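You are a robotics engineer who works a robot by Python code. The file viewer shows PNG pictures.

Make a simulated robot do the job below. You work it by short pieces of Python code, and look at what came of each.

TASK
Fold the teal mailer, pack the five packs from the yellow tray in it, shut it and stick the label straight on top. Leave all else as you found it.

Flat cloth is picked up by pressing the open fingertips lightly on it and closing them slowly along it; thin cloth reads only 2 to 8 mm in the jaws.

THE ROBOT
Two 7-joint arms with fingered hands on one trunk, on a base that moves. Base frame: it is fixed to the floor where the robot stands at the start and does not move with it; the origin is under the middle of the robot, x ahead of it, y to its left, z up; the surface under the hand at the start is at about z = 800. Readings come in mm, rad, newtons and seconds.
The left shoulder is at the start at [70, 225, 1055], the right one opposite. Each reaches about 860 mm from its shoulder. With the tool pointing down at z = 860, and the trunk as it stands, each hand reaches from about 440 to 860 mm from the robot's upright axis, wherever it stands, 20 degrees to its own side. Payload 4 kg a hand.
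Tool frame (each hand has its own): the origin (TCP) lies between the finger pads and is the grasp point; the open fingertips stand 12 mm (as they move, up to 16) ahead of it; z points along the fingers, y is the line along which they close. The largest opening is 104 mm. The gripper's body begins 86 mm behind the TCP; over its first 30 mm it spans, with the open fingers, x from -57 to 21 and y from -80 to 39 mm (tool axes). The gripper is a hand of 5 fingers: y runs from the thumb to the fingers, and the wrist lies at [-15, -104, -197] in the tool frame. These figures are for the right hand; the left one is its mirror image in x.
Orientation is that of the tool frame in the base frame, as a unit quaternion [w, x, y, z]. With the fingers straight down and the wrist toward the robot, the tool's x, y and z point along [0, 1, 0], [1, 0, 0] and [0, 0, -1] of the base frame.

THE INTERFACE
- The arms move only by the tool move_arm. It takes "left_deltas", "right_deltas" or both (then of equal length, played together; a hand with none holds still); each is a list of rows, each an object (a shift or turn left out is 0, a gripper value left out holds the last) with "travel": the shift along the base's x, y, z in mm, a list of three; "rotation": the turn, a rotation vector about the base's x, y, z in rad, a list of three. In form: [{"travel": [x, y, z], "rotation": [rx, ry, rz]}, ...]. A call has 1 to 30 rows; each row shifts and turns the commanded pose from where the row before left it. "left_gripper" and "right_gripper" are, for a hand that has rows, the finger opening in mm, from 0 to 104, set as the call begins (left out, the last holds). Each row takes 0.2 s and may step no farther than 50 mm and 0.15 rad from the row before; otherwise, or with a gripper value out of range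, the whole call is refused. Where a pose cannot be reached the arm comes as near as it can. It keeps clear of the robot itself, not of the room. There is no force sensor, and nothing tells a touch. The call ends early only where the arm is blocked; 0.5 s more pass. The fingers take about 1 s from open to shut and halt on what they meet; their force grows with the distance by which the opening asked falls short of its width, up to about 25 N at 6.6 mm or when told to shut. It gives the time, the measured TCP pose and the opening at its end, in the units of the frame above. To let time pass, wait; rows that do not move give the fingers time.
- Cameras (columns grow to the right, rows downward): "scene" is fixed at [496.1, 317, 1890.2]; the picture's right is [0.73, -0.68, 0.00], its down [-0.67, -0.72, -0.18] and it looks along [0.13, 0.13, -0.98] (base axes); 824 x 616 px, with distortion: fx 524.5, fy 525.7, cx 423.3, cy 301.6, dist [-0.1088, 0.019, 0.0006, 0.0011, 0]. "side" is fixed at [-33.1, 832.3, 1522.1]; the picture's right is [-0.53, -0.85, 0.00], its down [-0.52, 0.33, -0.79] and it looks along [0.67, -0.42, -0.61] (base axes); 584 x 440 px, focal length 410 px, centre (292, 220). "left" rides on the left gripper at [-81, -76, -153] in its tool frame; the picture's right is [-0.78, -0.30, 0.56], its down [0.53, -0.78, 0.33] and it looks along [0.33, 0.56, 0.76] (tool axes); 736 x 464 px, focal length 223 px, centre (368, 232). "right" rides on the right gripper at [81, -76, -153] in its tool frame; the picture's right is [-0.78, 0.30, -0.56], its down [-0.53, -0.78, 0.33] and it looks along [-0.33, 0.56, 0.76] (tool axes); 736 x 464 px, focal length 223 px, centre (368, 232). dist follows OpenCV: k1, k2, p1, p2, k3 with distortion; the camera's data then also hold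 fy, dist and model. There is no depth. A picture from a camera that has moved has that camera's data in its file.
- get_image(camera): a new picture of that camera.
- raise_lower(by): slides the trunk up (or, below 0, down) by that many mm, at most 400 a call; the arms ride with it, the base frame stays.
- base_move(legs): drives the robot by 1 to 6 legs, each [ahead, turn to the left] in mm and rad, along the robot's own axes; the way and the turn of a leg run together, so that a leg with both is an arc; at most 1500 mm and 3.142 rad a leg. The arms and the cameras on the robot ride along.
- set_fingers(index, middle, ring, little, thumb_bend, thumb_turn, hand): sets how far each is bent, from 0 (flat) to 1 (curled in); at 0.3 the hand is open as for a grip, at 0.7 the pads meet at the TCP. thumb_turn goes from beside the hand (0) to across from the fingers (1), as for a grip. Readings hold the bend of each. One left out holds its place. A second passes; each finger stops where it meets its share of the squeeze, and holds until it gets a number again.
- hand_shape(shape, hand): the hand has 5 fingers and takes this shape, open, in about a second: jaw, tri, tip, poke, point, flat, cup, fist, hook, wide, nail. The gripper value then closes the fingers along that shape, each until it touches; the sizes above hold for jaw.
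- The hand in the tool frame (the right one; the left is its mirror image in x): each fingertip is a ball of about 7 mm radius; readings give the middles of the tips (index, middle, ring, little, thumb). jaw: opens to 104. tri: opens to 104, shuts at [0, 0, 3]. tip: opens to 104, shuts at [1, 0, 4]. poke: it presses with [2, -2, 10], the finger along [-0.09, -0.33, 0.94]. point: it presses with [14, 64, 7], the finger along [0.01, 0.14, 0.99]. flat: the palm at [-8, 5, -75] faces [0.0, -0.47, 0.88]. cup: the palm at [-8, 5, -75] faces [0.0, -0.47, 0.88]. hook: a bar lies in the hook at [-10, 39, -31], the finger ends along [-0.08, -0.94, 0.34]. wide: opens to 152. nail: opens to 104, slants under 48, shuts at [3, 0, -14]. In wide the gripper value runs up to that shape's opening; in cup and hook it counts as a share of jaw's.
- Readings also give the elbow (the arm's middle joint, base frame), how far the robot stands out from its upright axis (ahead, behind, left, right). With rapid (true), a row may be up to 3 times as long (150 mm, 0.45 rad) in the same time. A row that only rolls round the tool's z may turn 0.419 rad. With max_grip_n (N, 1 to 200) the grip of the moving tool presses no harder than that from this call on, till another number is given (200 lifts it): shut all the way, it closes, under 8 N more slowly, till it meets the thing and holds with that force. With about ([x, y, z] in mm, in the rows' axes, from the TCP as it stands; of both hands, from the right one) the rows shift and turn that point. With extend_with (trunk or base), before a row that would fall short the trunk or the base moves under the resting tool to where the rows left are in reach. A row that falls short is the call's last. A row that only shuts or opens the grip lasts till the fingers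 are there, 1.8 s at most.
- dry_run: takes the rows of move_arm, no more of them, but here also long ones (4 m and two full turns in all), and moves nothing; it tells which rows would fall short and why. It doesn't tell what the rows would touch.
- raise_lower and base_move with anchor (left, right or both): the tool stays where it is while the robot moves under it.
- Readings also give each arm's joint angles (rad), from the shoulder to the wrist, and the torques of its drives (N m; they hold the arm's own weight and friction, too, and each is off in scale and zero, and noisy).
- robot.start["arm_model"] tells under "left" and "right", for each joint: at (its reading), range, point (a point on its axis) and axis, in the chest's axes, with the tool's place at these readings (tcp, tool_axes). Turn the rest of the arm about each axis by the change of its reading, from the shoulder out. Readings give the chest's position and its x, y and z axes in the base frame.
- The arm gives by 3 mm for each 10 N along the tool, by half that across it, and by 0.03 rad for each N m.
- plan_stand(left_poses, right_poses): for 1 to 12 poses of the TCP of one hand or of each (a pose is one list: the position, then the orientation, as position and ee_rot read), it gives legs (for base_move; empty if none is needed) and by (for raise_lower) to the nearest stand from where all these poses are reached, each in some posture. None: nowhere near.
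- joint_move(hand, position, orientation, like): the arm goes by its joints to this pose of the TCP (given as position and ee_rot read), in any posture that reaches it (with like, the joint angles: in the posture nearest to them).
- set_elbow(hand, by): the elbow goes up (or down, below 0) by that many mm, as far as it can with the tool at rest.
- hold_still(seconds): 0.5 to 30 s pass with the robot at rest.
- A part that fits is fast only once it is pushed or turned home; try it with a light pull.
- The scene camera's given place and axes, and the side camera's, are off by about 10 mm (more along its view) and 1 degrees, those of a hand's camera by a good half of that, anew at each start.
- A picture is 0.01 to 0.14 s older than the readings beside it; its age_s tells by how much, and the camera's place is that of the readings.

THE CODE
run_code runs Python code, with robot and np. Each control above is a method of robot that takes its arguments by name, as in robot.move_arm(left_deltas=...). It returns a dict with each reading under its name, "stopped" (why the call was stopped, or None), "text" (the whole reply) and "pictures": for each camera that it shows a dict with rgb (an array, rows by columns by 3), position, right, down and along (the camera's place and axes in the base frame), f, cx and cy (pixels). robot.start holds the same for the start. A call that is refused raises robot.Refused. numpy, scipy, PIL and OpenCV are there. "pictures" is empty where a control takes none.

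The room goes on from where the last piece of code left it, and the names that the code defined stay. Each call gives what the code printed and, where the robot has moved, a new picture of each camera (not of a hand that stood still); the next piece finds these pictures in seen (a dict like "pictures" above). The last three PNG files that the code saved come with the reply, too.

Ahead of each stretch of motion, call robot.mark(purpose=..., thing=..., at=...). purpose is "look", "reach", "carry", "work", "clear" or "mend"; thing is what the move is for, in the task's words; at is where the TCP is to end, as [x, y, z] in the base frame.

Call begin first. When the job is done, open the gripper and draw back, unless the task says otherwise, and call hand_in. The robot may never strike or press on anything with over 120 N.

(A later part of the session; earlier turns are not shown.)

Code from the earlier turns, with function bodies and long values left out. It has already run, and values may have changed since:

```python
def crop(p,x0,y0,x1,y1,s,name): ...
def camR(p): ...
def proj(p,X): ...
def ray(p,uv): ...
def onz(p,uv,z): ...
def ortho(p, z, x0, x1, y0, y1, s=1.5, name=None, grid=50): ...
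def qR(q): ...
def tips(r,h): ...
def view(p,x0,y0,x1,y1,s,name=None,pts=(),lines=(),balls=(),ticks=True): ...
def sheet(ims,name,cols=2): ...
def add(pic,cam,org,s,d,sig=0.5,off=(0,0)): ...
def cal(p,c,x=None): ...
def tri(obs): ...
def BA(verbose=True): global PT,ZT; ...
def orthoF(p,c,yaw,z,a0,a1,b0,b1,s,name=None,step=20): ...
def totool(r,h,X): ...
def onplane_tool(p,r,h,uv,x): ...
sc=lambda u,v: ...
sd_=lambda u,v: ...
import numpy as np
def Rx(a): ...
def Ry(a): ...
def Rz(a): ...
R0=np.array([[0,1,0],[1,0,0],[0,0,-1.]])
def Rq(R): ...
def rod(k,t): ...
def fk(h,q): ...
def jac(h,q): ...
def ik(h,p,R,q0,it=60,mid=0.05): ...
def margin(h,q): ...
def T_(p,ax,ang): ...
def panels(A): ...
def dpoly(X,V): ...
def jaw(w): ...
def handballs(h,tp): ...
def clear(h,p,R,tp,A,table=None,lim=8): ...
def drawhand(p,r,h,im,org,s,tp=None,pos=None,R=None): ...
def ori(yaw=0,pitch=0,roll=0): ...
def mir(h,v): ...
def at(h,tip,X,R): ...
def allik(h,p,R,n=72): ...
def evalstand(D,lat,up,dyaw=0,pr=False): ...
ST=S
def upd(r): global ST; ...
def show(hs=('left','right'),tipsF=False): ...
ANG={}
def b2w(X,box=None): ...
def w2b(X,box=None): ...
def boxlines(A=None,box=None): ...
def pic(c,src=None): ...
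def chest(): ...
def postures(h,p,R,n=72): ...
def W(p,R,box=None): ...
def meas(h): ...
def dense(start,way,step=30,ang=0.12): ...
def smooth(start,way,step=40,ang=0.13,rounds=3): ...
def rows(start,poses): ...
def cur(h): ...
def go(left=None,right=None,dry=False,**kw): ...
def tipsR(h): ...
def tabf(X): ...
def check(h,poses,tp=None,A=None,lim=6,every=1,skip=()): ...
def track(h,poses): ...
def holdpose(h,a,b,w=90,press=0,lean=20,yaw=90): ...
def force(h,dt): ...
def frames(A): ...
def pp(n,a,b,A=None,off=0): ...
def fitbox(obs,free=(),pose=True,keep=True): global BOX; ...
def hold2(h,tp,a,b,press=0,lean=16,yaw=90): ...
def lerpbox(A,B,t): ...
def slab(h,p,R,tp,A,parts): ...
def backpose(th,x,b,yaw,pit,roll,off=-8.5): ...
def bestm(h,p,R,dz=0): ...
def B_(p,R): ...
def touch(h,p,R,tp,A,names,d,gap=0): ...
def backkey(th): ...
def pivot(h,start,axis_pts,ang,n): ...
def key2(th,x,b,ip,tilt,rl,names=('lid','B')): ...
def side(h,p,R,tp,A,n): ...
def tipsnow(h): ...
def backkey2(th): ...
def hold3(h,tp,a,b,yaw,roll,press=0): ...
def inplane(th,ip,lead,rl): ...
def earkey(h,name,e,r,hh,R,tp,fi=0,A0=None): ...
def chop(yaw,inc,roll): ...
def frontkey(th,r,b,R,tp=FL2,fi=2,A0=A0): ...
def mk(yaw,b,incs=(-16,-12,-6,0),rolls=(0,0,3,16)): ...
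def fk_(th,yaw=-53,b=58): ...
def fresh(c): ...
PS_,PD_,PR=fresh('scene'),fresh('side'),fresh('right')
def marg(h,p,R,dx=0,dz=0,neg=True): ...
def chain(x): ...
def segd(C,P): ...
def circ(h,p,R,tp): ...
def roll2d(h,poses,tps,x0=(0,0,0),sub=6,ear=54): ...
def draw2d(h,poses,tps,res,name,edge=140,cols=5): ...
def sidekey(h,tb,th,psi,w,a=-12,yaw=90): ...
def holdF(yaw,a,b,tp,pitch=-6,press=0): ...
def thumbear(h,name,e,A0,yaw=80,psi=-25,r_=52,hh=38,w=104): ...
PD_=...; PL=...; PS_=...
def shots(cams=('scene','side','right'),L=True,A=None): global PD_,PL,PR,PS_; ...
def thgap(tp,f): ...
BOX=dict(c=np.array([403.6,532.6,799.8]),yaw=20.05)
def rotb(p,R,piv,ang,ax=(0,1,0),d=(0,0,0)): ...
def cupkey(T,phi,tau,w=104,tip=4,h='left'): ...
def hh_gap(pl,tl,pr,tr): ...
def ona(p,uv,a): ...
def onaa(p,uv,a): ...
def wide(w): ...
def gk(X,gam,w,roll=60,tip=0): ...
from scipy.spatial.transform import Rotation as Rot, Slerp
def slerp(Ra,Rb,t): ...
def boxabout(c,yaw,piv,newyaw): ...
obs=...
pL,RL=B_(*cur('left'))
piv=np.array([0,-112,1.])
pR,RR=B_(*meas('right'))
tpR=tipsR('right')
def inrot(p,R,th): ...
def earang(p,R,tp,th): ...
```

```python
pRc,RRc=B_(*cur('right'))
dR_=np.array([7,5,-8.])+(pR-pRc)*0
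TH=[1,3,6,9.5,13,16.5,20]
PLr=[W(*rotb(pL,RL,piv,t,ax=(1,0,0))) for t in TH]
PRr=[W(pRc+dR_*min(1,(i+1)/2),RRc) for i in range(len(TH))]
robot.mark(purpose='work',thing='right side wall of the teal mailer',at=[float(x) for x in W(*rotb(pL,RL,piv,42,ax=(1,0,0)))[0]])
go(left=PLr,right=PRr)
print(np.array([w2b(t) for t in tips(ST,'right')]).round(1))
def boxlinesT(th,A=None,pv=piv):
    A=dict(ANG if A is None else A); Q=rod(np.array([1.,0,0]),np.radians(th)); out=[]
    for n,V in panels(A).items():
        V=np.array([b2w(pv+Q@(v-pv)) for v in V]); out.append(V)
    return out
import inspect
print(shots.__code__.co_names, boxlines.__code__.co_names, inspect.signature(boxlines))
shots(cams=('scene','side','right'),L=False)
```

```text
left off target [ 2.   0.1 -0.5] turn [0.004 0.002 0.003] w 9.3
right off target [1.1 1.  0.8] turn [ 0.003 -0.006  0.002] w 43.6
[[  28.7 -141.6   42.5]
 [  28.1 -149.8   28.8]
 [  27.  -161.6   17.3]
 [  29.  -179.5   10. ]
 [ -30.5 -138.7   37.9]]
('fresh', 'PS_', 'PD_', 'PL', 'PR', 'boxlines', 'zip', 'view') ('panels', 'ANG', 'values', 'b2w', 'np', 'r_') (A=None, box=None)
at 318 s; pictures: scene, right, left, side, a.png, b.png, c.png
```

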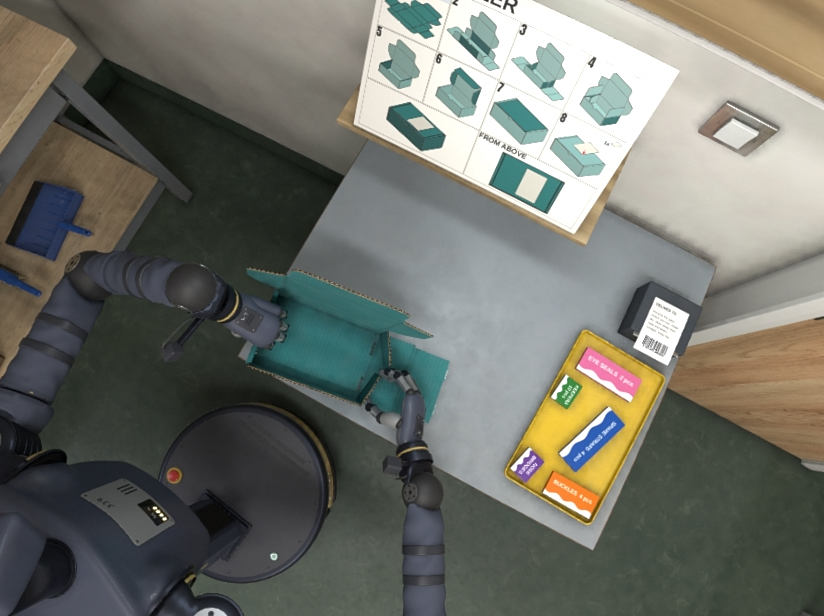

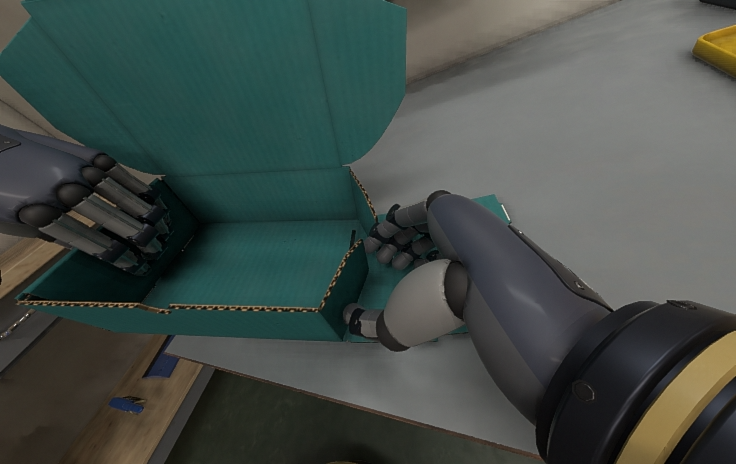

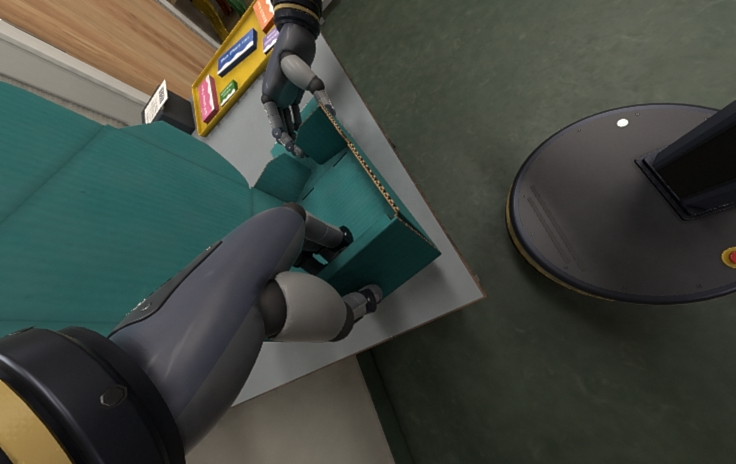

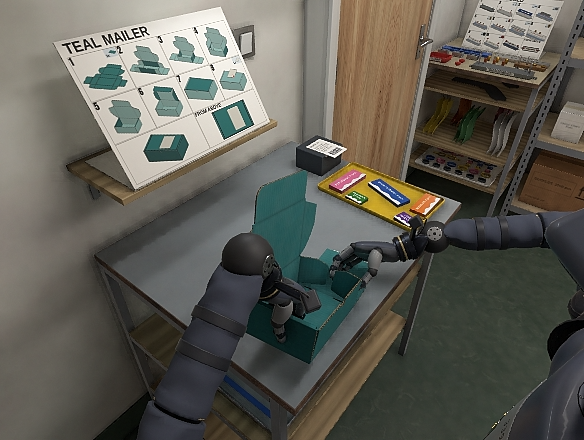

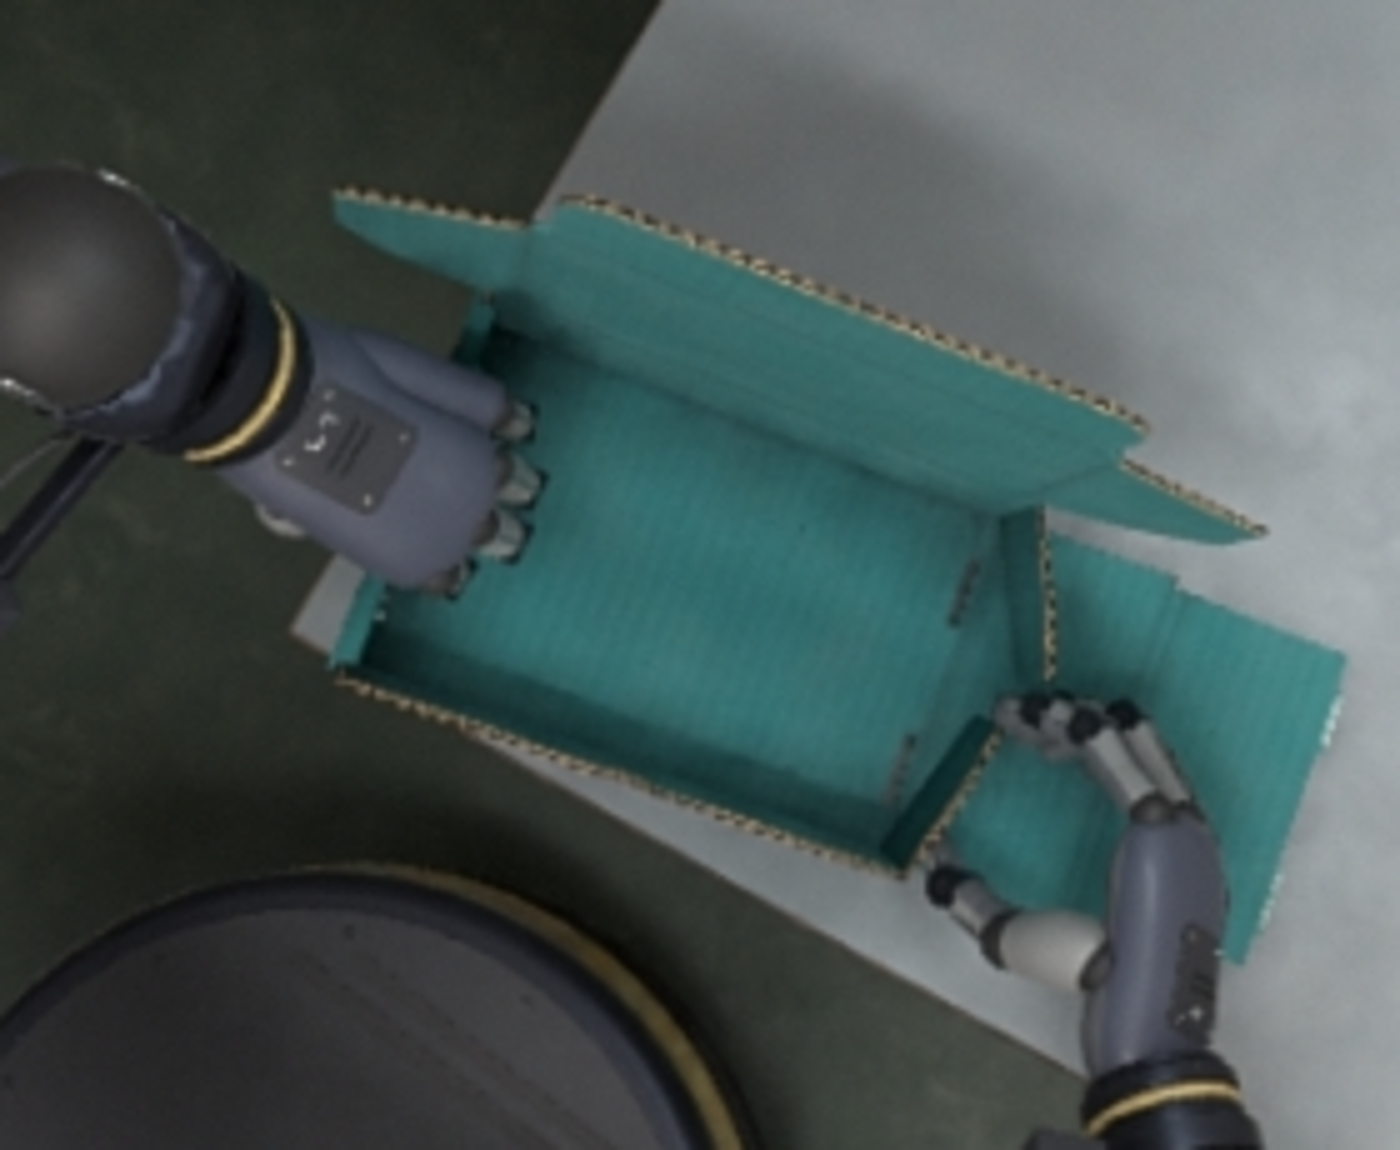

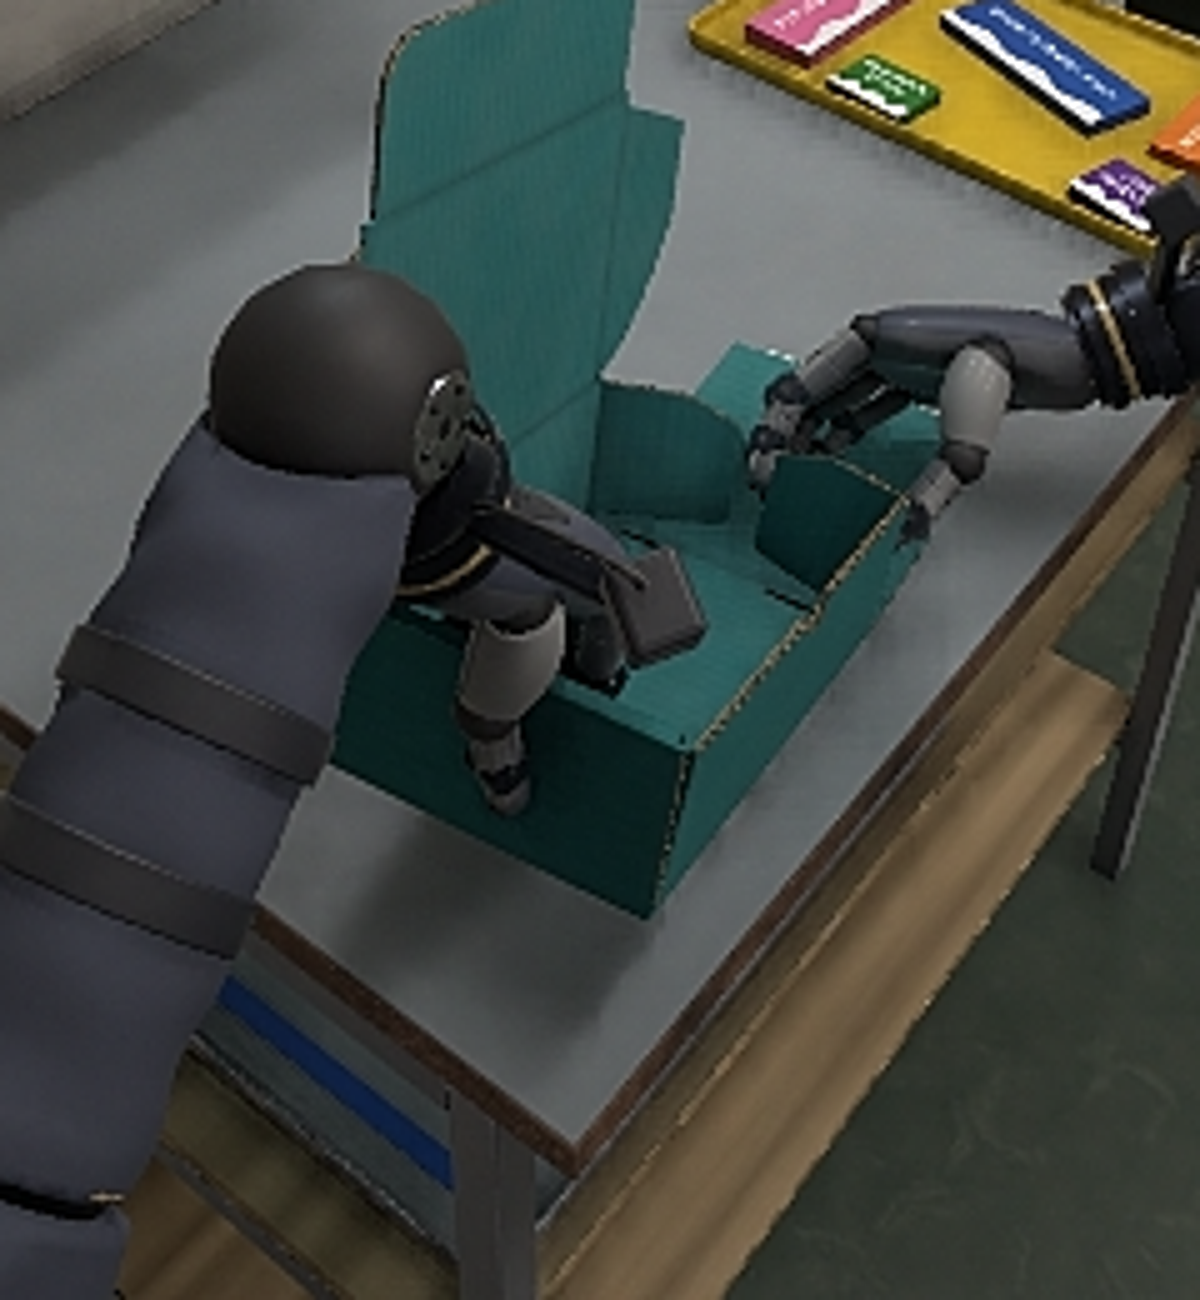

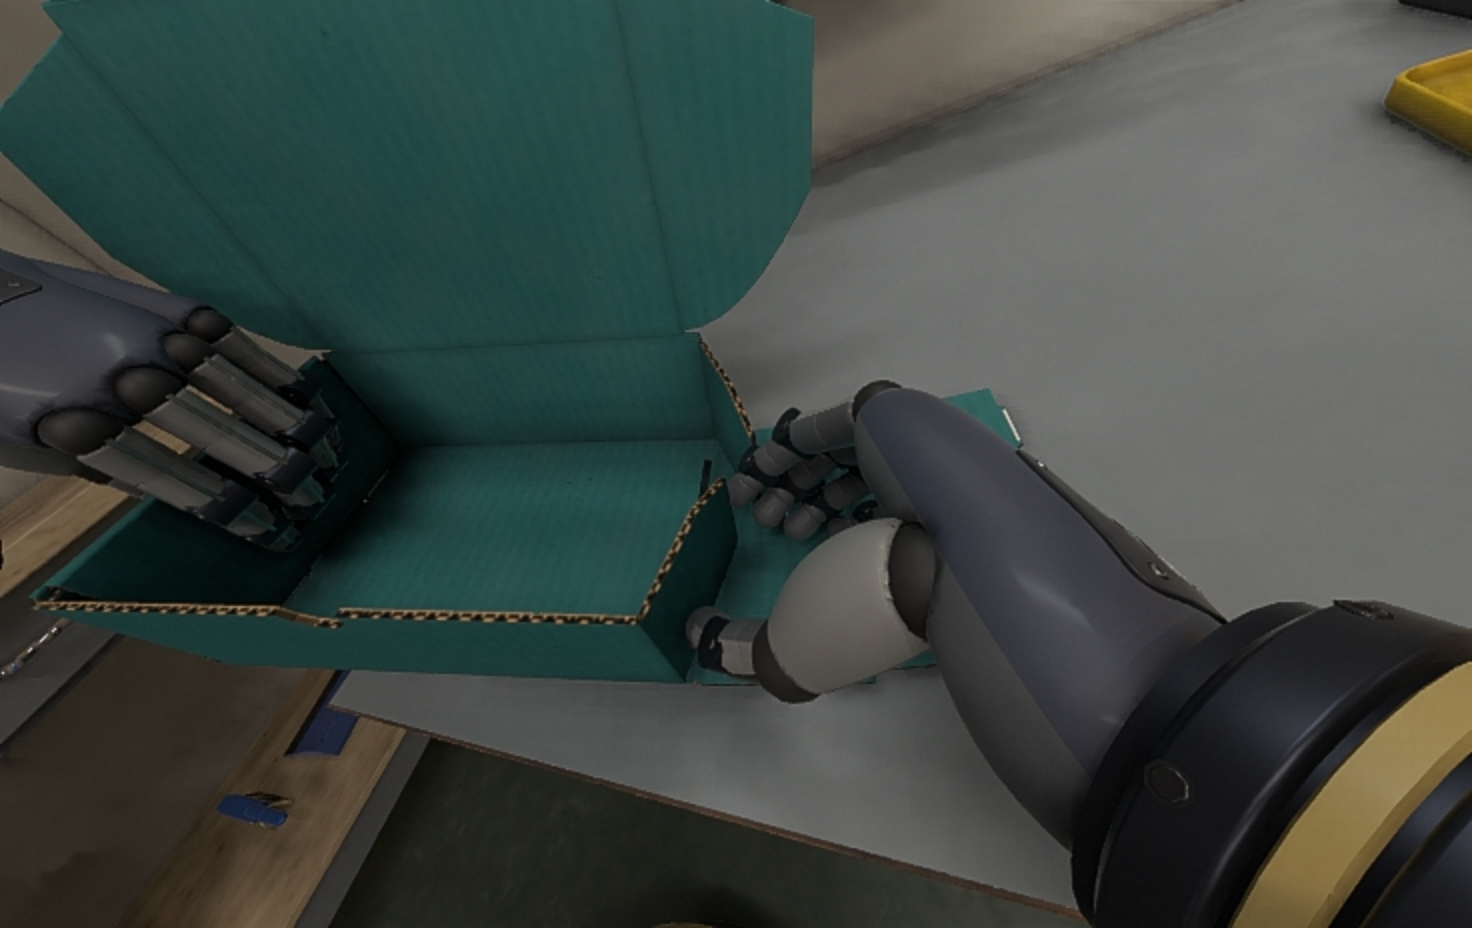

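```python
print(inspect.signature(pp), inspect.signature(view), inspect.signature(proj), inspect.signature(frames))
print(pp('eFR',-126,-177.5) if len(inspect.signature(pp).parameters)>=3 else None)
print(ST['left_fingertips'],ST['left_gripper_width'],ST['left_bend'])
for n,V in panels({k:0 for k in ANG}).items(): print(n,np.round(V[:,:2],1).tolist())
```

```text
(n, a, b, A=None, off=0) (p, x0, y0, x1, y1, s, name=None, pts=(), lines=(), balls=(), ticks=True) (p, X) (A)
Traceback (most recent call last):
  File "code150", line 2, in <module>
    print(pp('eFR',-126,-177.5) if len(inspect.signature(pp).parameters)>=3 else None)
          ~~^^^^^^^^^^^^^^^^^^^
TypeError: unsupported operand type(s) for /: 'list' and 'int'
at 318 s; pictures: none, as the robot has not moved
```

```python
TH=2.0
print(pp('eFR',-126,-177.5))
print(ST['left_fingertips'],ST['left_gripper_width'],ST['left_bend'])
for n,V in panels({k:0 for k in ANG}).items(): print(n,np.round(V[:,:2],1).tolist())
from scipy.optimize import least_squares
TB={'c':BOX['c'].copy(),'R':Rz(BOX['yaw'])}   # full pose of the floor
def t2w(X,T=None): T=T or TB; return T['c']+np.asarray(X)@T['R'].T
def w2t(X,T=None): T=T or TB; return (np.asarray(X)-T['c'])@T['R']
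def fit6(obs,free=(),x0=None,prior=None,keep=True):
    def unpack(x):
        T={'c':x[:3],'R':Rz(x[3])@Ry(x[5])@Rx(x[4])}; A=dict(ANG); A.update({k:x[6+i] for i,k in enumerate(free)}); return T,A
    def res(x):
        T,A=unpack(x); o=[]
        for pc,org,s,pts in obs:
            for n,a,b,u,v in pts:
                uv=np.ravel(proj(pc,t2w(pp(n,a,b,A),T))); w=1 if s>2 else .6
                o+= list(w*(uv-(np.array(org)+(np.array([u,v])+.5)/s-.5)))
        o+=[0.01*(x[6+i]-ANG.get(k,0)) for i,k in enumerate(free)]
        if prior: o+=list(prior(T,A))
        return np.array(o)
    s=least_squares(res,np.r_[x0,[ANG.get(k,0) for k in free]]); T,A=unpack(s.x)
    n=sum(len(o[3]) for o in obs)
    print('pose',s.x[:6].round(1),{k:round(float(A[k]),1) for k in free},'res',np.hypot(*s.fun[:2*n].reshape(-1,2).T).round(1))
    if keep: TB.update(T); ANG.update(A)
    return s.x
def tlines(A=None,T=None): return [t2w(np.r_[V,V[:1]],T) for V in panels(A or ANG).values()]
def over(cams=('scene','side','right')):
    L=tlines()
    for c,nm in zip(cams,'abc'):
        if c=='scene': view(PS_,180,230,460,460,5,nm+'.png',lines=L,ticks=False)
        elif c=='side': view(PD_,180,180,420,440,5,nm+'.png',lines=L,ticks=False)
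        else: view(PL if c=='left' else PR,0,0,736,464,2,nm+'.png',lines=L,ticks=False)
obs=[(PS_,(180,230),5,[('iR',70,-264,1347,656),('iR',-70,-264,1241,966),('oR',72,-187,1176,577),('F',-144.5,-110,905,875),('B',144.5,-110,1041,507),('F',-144.5,110,336,677),('eFR',-126,-177.5,1000,728),('eBR',126,-177.5,1050,680),('B',144.5,110,487,292)]),
     (PD_,(180,180),5,[('iR',70,-264,738,342),('F',-144.5,110,695,748),('F',-144.5,-110,905,495),('B',144.5,-110,601,378),('eFR',-126,-177.5,782,457),('floor',-72,112,652,918),('eBR',76,-176,727,520)]),
     (PR,(0,0),2,[('F',-144.5,-110,641,621),('F',-144.5,110,33,606),('eFR',-126,-177.5,722,481),('B',144.5,-110,699,334),('iR',70,-264,989,389),('floor',-72,-112,688,682),('floor',72,-112,716,441)])]
ANG['oR']=20
x=fit6(obs,free=('F','B','eFR','eBR','oR'),x0=[420,520,838,28,20,0])
print('crease ends',t2w([[-72,-112,0],[72,-112,0]]).round(1))
print('right tips',w2t(tips(ST,'right')).round(1)); print('left tips',w2t(tips(ST,'left')).round(1))
over()
```

```text
[ -13.1375266  -138.20116808   57.67586209]
[[-7.0, 14.3, 3.9], [11.5, 12.0, 1.9], [26.8, 11.6, -2.1], [41.4, 13.9, -13.2], [-2.0, -6.6, 2.2]] 9.3 [0.65, 0.68, 0.69, 0.68, 0.72, 1.0]
floor [[-72.0, -112.0], [72.0, -112.0], [72.0, 112.0], [-72.0, 112.0]]
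F [[-72.0, -110.0], [-72.0, 110.0], [-144.5, 110.0], [-144.5, -110.0]]
B [[72.0, -110.0], [72.0, 110.0], [144.5, 110.0], [144.5, -110.0]]
lid [[144.5, -102.0], [144.5, 102.0], [284.5, 102.0], [284.5, -102.0]]
tuck [[284.5, -98.0], [284.5, 98.0], [331.0, 98.0], [345.0, 92.0], [351.0, 78.0], [351.0, -78.0], [345.0, -92.0], [331.0, -98.0]]
eFL [[-75.0, 110.0], [-75.0, 174.0], [-78.0, 177.5], [-126.0, 177.5], [-140.0, 152.0], [-142.0, 110.0]]
eBL [[75.0, 110.0], [75.0, 174.0], [78.0, 177.5], [126.0, 177.5], [140.0, 152.0], [142.0, 110.0]]
dL [[147.0, 102.0], [149.0, 116.0], [155.0, 129.0], [166.0, 140.0], [182.0, 152.0], [205.0, 166.5], [255.0, 166.5], [277.0, 102.0]]
oL [[-72.5, 112.0], [72.5, 112.0], [72.5, 187.0], [-72.5, 187.0]]
sL [[-69.0, 187.0], [69.0, 187.0], [69.0, 193.0], [-69.0, 193.0]]
iL [[-69.0, 193.0], [69.0, 193.0], [66.0, 264.0], [50.0, 267.5], [-50.0, 267.5], [-66.0, 264.0]]
eFR [[-75.0, -110.0], [-75.0, -174.0], [-78.0, -177.5], [-126.0, -177.5], [-140.0, -152.0], [-142.0, -110.0]]
eBR [[75.0, -110.0], [75.0, -174.0], [78.0, -177.5], [126.0, -177.5], [140.0, -152.0], [142.0, -110.0]]
dR [[147.0, -102.0], [149.0, -116.0], [155.0, -129.0], [166.0, -140.0], [182.0, -152.0], [205.0, -166.5], [255.0, -166.5], [277.0, -102.0]]
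oR [[-72.5, -112.0], [72.5, -112.0], [72.5, -187.0], [-72.5, -187.0]]
sR [[-69.0, -187.0], [69.0, -187.0], [69.0, -193.0], [-69.0, -193.0]]
iR [[-69.0, -193.0], [69.0, -193.0], [66.0, -264.0], [50.0, -267.5], [-50.0, -267.5], [-66.0, -264.0]]
pose [418.8 529.8 843.4  28.4  17.5  -1. ] {'F': 89.4, 'B': 87.5, 'eFR': 74.2, 'eBR': 64.0, 'oR': 13.0} res [2.6 1.6 0.7 1.  0.7 1.  1.3 0.2 1.1 2.  0.5 0.1 0.9 1.3 0.1 0.8 2.1 0.3
 1.1 0.8 0.4 1.7 1.1]
crease ends [[406.9 401.8 808.6]
 [533.5 470.4 811.1]]
right tips [[  -4.2 -133.3   40.8]
 [  -6.2 -145.    30.2]
 [  -9.2 -159.4   22.7]
 [ -10.  -178.7   21.2]
 [ -62.4 -123.3   33.9]]
left tips [[-19.   99.7  27.5]
 [ -0.4  99.5  29.8]
 [ 14.7  97.9  34.2]
 [ 28.6  94.2  45.8]
 [-11.1 119.8  28.1]]
at 318 s; pictures: a.png, b.png, c.png
```

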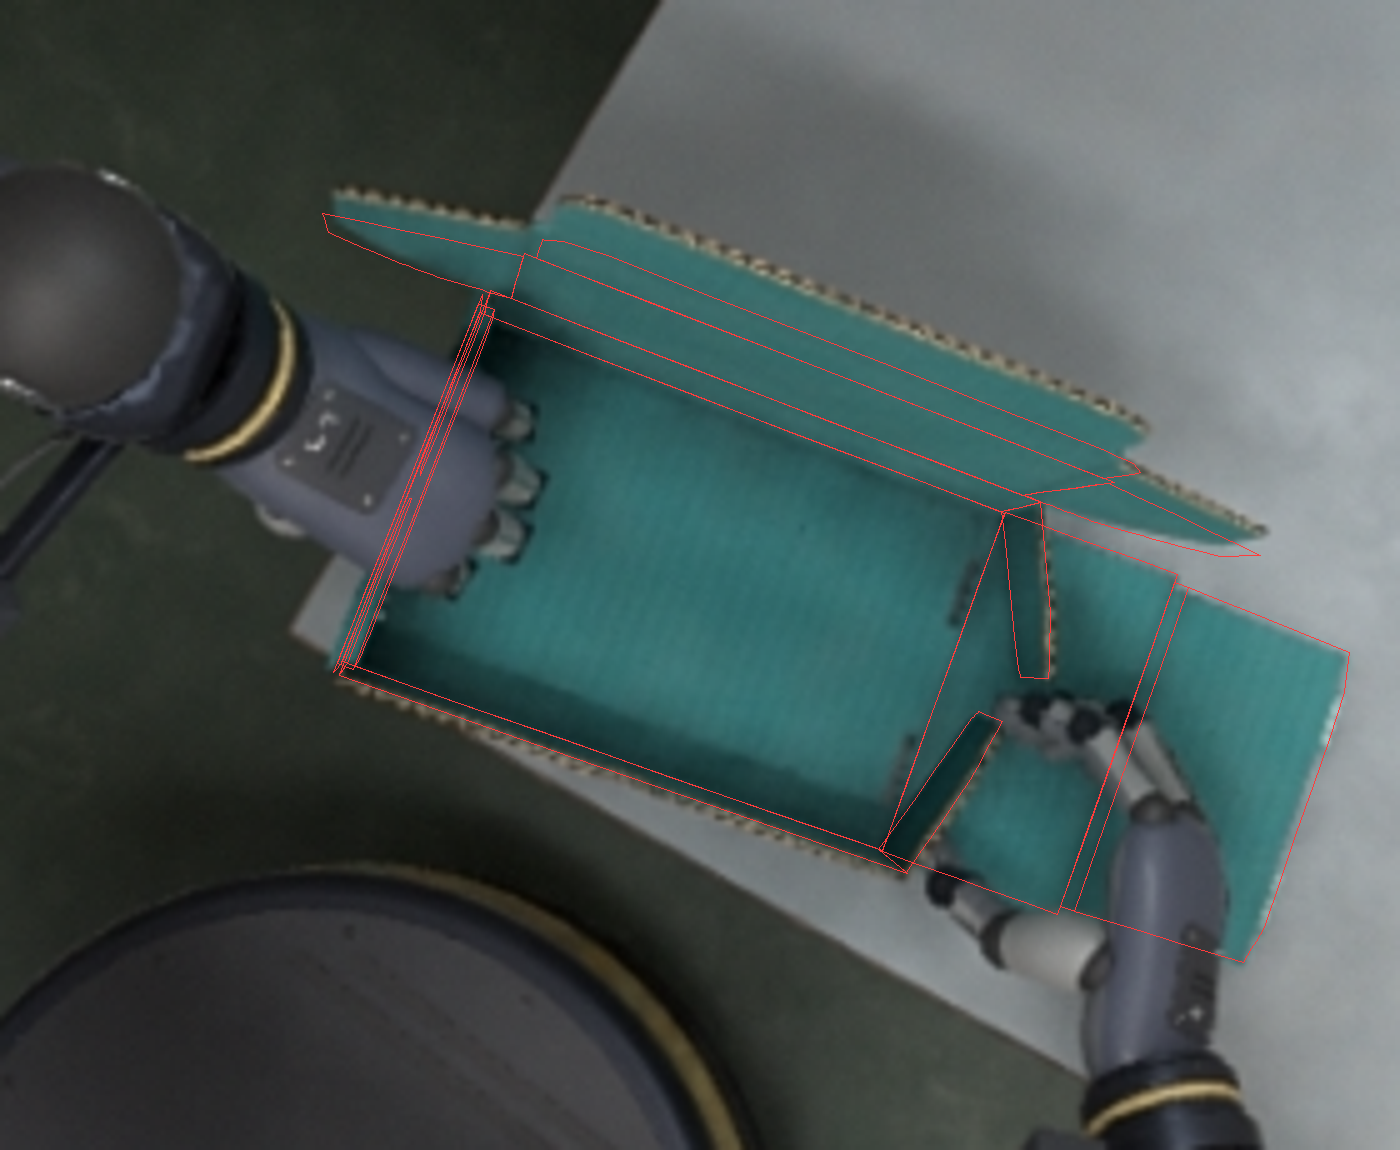

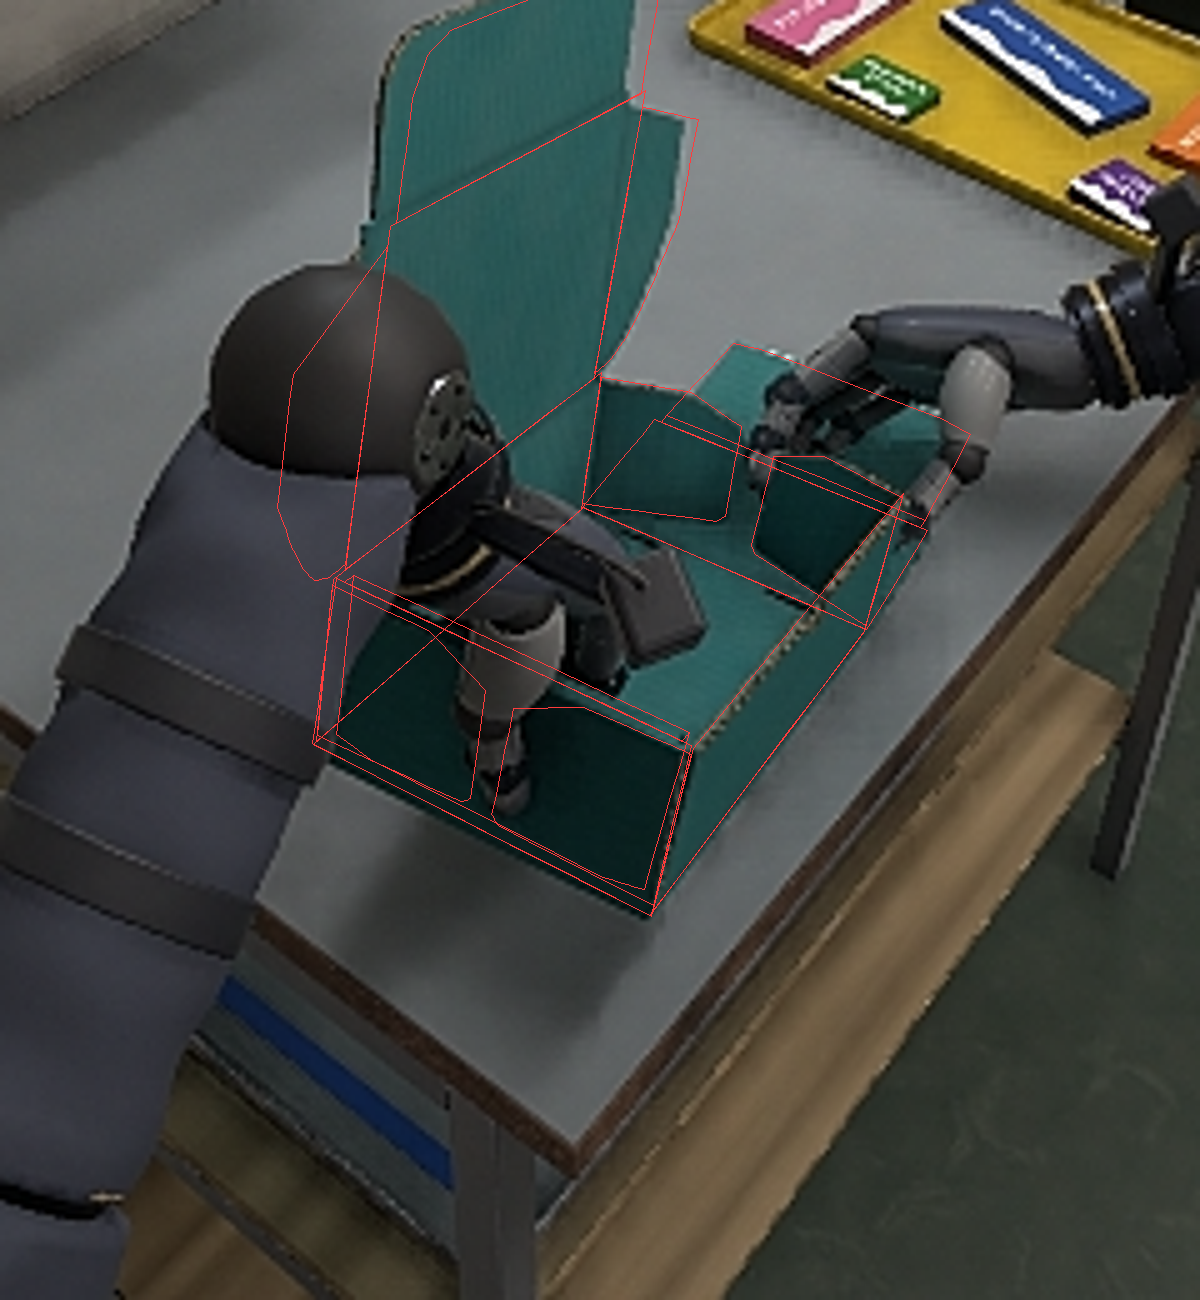

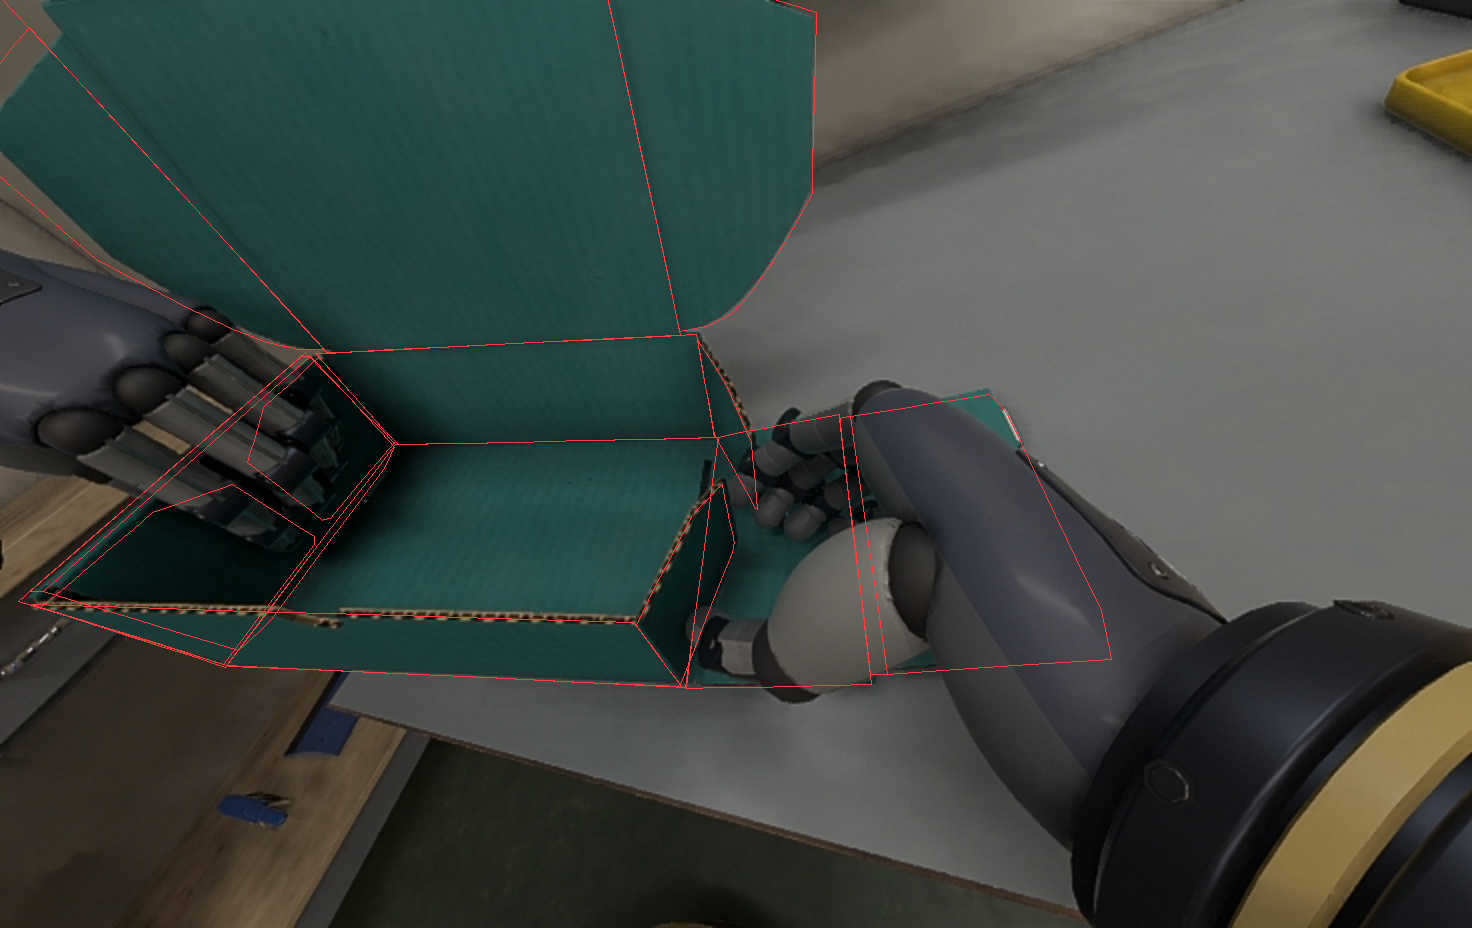

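```python
cm=t2w([0,-112,0]); BOX['yaw']=28.4; BOX['c']=np.r_[cm[:2],ZT]+Rz(28.4)@np.array([0,112.,0])
print(BOX, np.array([w2b(t) for t in tips(ST,'right')]).round(1))
def inT(p,R): return w2t(p),TB['R'].T@R
def chkT(h,poses,tp,lim=6,A=None):
    for i,(p,R) in enumerate(poses):
        c=clear(h,*inT(p,R),tp,A or ANG,None,lim)
        print(i,w2t(p+np.array(tp)@R.T)[[0,4]].round(0).tolist(),c)
tpR=tipsR('right')
def ck(X,gam,roll=60): return at('right',tpR[0],X,Rz(gam)@Rx(roll)@R0)
way=[ck((0,-163,50),-10),ck((29,-163,51),-5),ck((30,-134,50),-4)]
Pq=dense(cur('right'),[W(*k) for k in way],step=9)
chkT('right',Pq,tpR)
```

```text
{'c': array([416.97736397, 534.64984699, 799.7989446 ]), 'yaw': 28.4} [[  -4.7 -144.5   42.5]
 [  -6.5 -152.5   28.8]
 [  -9.3 -164.    17.3]
 [  -9.9 -182.    10. ]
 [ -62.8 -133.    37.9]]
0 [[-4.0, -139.0, 44.0], [-62.0, -130.0, 38.0]] [(-1.1, 'f3', 'sR'), (-1.0, 'f3', 'oR'), (0.6, 'f3', 'iR'), (3.2, 'f0', 'eFR'), (4.8, 'f2', 'oR')]
1 [[-1.0, -144.0, 49.0], [-60.0, -136.0, 43.0]] [(2.2, 'f3', 'iR'), (2.2, 'f3', 'sR'), (4.2, 'f3', 'oR')]
2 [[1.0, -149.0, 53.0], [-58.0, -143.0, 48.0]] [(5.4, 'f3', 'iR')]
3 [[8.0, -149.0, 54.0], [-51.0, -144.0, 49.0]] [(2.6, 'f0', 'eBR'), (5.5, 'f3', 'iR')]
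4 [[15.0, -149.0, 54.0], [-44.0, -145.0, 49.0]] [(1.1, 'f0', 'eBR'), (5.6, 'f3', 'iR')]
5 [[22.0, -149.0, 54.0], [-37.0, -146.0, 50.0]] [(3.9, 'f0', 'eBR'), (5.8, 'f3', 'iR')]
6 [[30.0, -149.0, 54.0], [-30.0, -148.0, 50.0]] [(5.9, 'f3', 'iR')]
7 [[30.0, -142.0, 51.0], [-29.0, -141.0, 48.0]] [(1.1, 'f0', 'eBR'), (5.1, 'f3', 'iR'), (5.1, 'f3', 'sR')]
8 [[30.0, -135.0, 49.0], [-29.0, -134.0, 46.0]] [(-4.9, 'f0', 'eBR'), (3.6, 'th', 'eFR'), (4.2, 'f3', 'oR'), (4.3, 'f3', 'sR'), (5.7, 'f1', 'eBR')]
9 [[30.0, -128.0, 47.0], [-29.0, -128.0, 43.0]] [(-7.3, 'f0', 'eBR'), (-2.8, 'th', 'eFR'), (-0.3, 'f1', 'eBR'), (3.4, 'f3', 'oR')]
10 [[31.0, -121.0, 44.0], [-29.0, -121.0, 41.0]] [(-7.7, 'f0', 'eBR'), (-6.8, 'th', 'eFR'), (-6.3, 'f1', 'eBR'), (2.6, 'f3', 'oR')]
at 318 s; pictures: none, as the robot has not moved
```

```python
way=[ck((1,-169,50),-10),ck((29,-170,51),-5),ck((31,-135,50),-4)]
Pq=smooth(cur('right'),[W(*k) for k in way],step=10,ang=0.06,rounds=1)
chkT('right',Pq,tpR,lim=5)
robot.mark(purpose='mend',thing='right ears of the teal mailer',at=[float(x) for x in Pq[-1][0]])
go(right=Pq)
print(w2t(tips(ST,'right')).round(1))
shots(L=False); PR=fresh('right'); ANG.update(eFR=88,eBR=88); over()
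```

```text
0 [[-3.0, -141.0, 45.0], [-62.0, -132.0, 39.0]] [(-1.0, 'f3', 'sR'), (-0.5, 'f3', 'oR'), (-0.3, 'f3', 'iR'), (4.9, 'f2', 'oR'), (5.0, 'f0', 'eFR')]
1 [[-1.0, -147.0, 50.0], [-60.0, -140.0, 44.0]] [(2.3, 'f3', 'iR'), (3.3, 'f3', 'sR')]
2 [[5.0, -152.0, 54.0], [-54.0, -147.0, 49.0]] [(4.8, 'f3', 'iR')]
3 [[13.0, -155.0, 56.0], [-46.0, -151.0, 51.0]] []
4 [[22.0, -155.0, 56.0], [-37.0, -153.0, 52.0]] []
5 [[29.0, -149.0, 54.0], [-31.0, -148.0, 50.0]] []
6 [[31.0, -140.0, 51.0], [-29.0, -140.0, 47.0]] [(-0.1, 'f0', 'eBR'), (4.7, 'f3', 'sR'), (4.9, 'f3', 'iR')]
7 [[31.0, -131.0, 48.0], [-28.0, -131.0, 44.0]] [(-7.9, 'f0', 'eBR'), (-0.0, 'th', 'eFR'), (2.7, 'f1', 'eBR'), (3.7, 'f3', 'oR'), (5.0, 'f3', 'sR')]
8 [[32.0, -122.0, 45.0], [-28.0, -122.0, 41.0]] [(-8.3, 'f0', 'eBR'), (-7.5, 'th', 'eFR'), (-5.0, 'f1', 'eBR'), (2.7, 'f3', 'oR')]
right off target [ 0.   0.6 -1.7] turn [0.001 0.004 0.001] w 44.2
[[  32.  -122.2   42.6]
 [  31.3 -134.    32. ]
 [  31.5 -148.8   24.4]
 [  32.7 -167.9   22.9]
 [ -27.4 -122.1   39.5]]
at 320 s; pictures: scene, right, side, a.png, b.png, c.png
```

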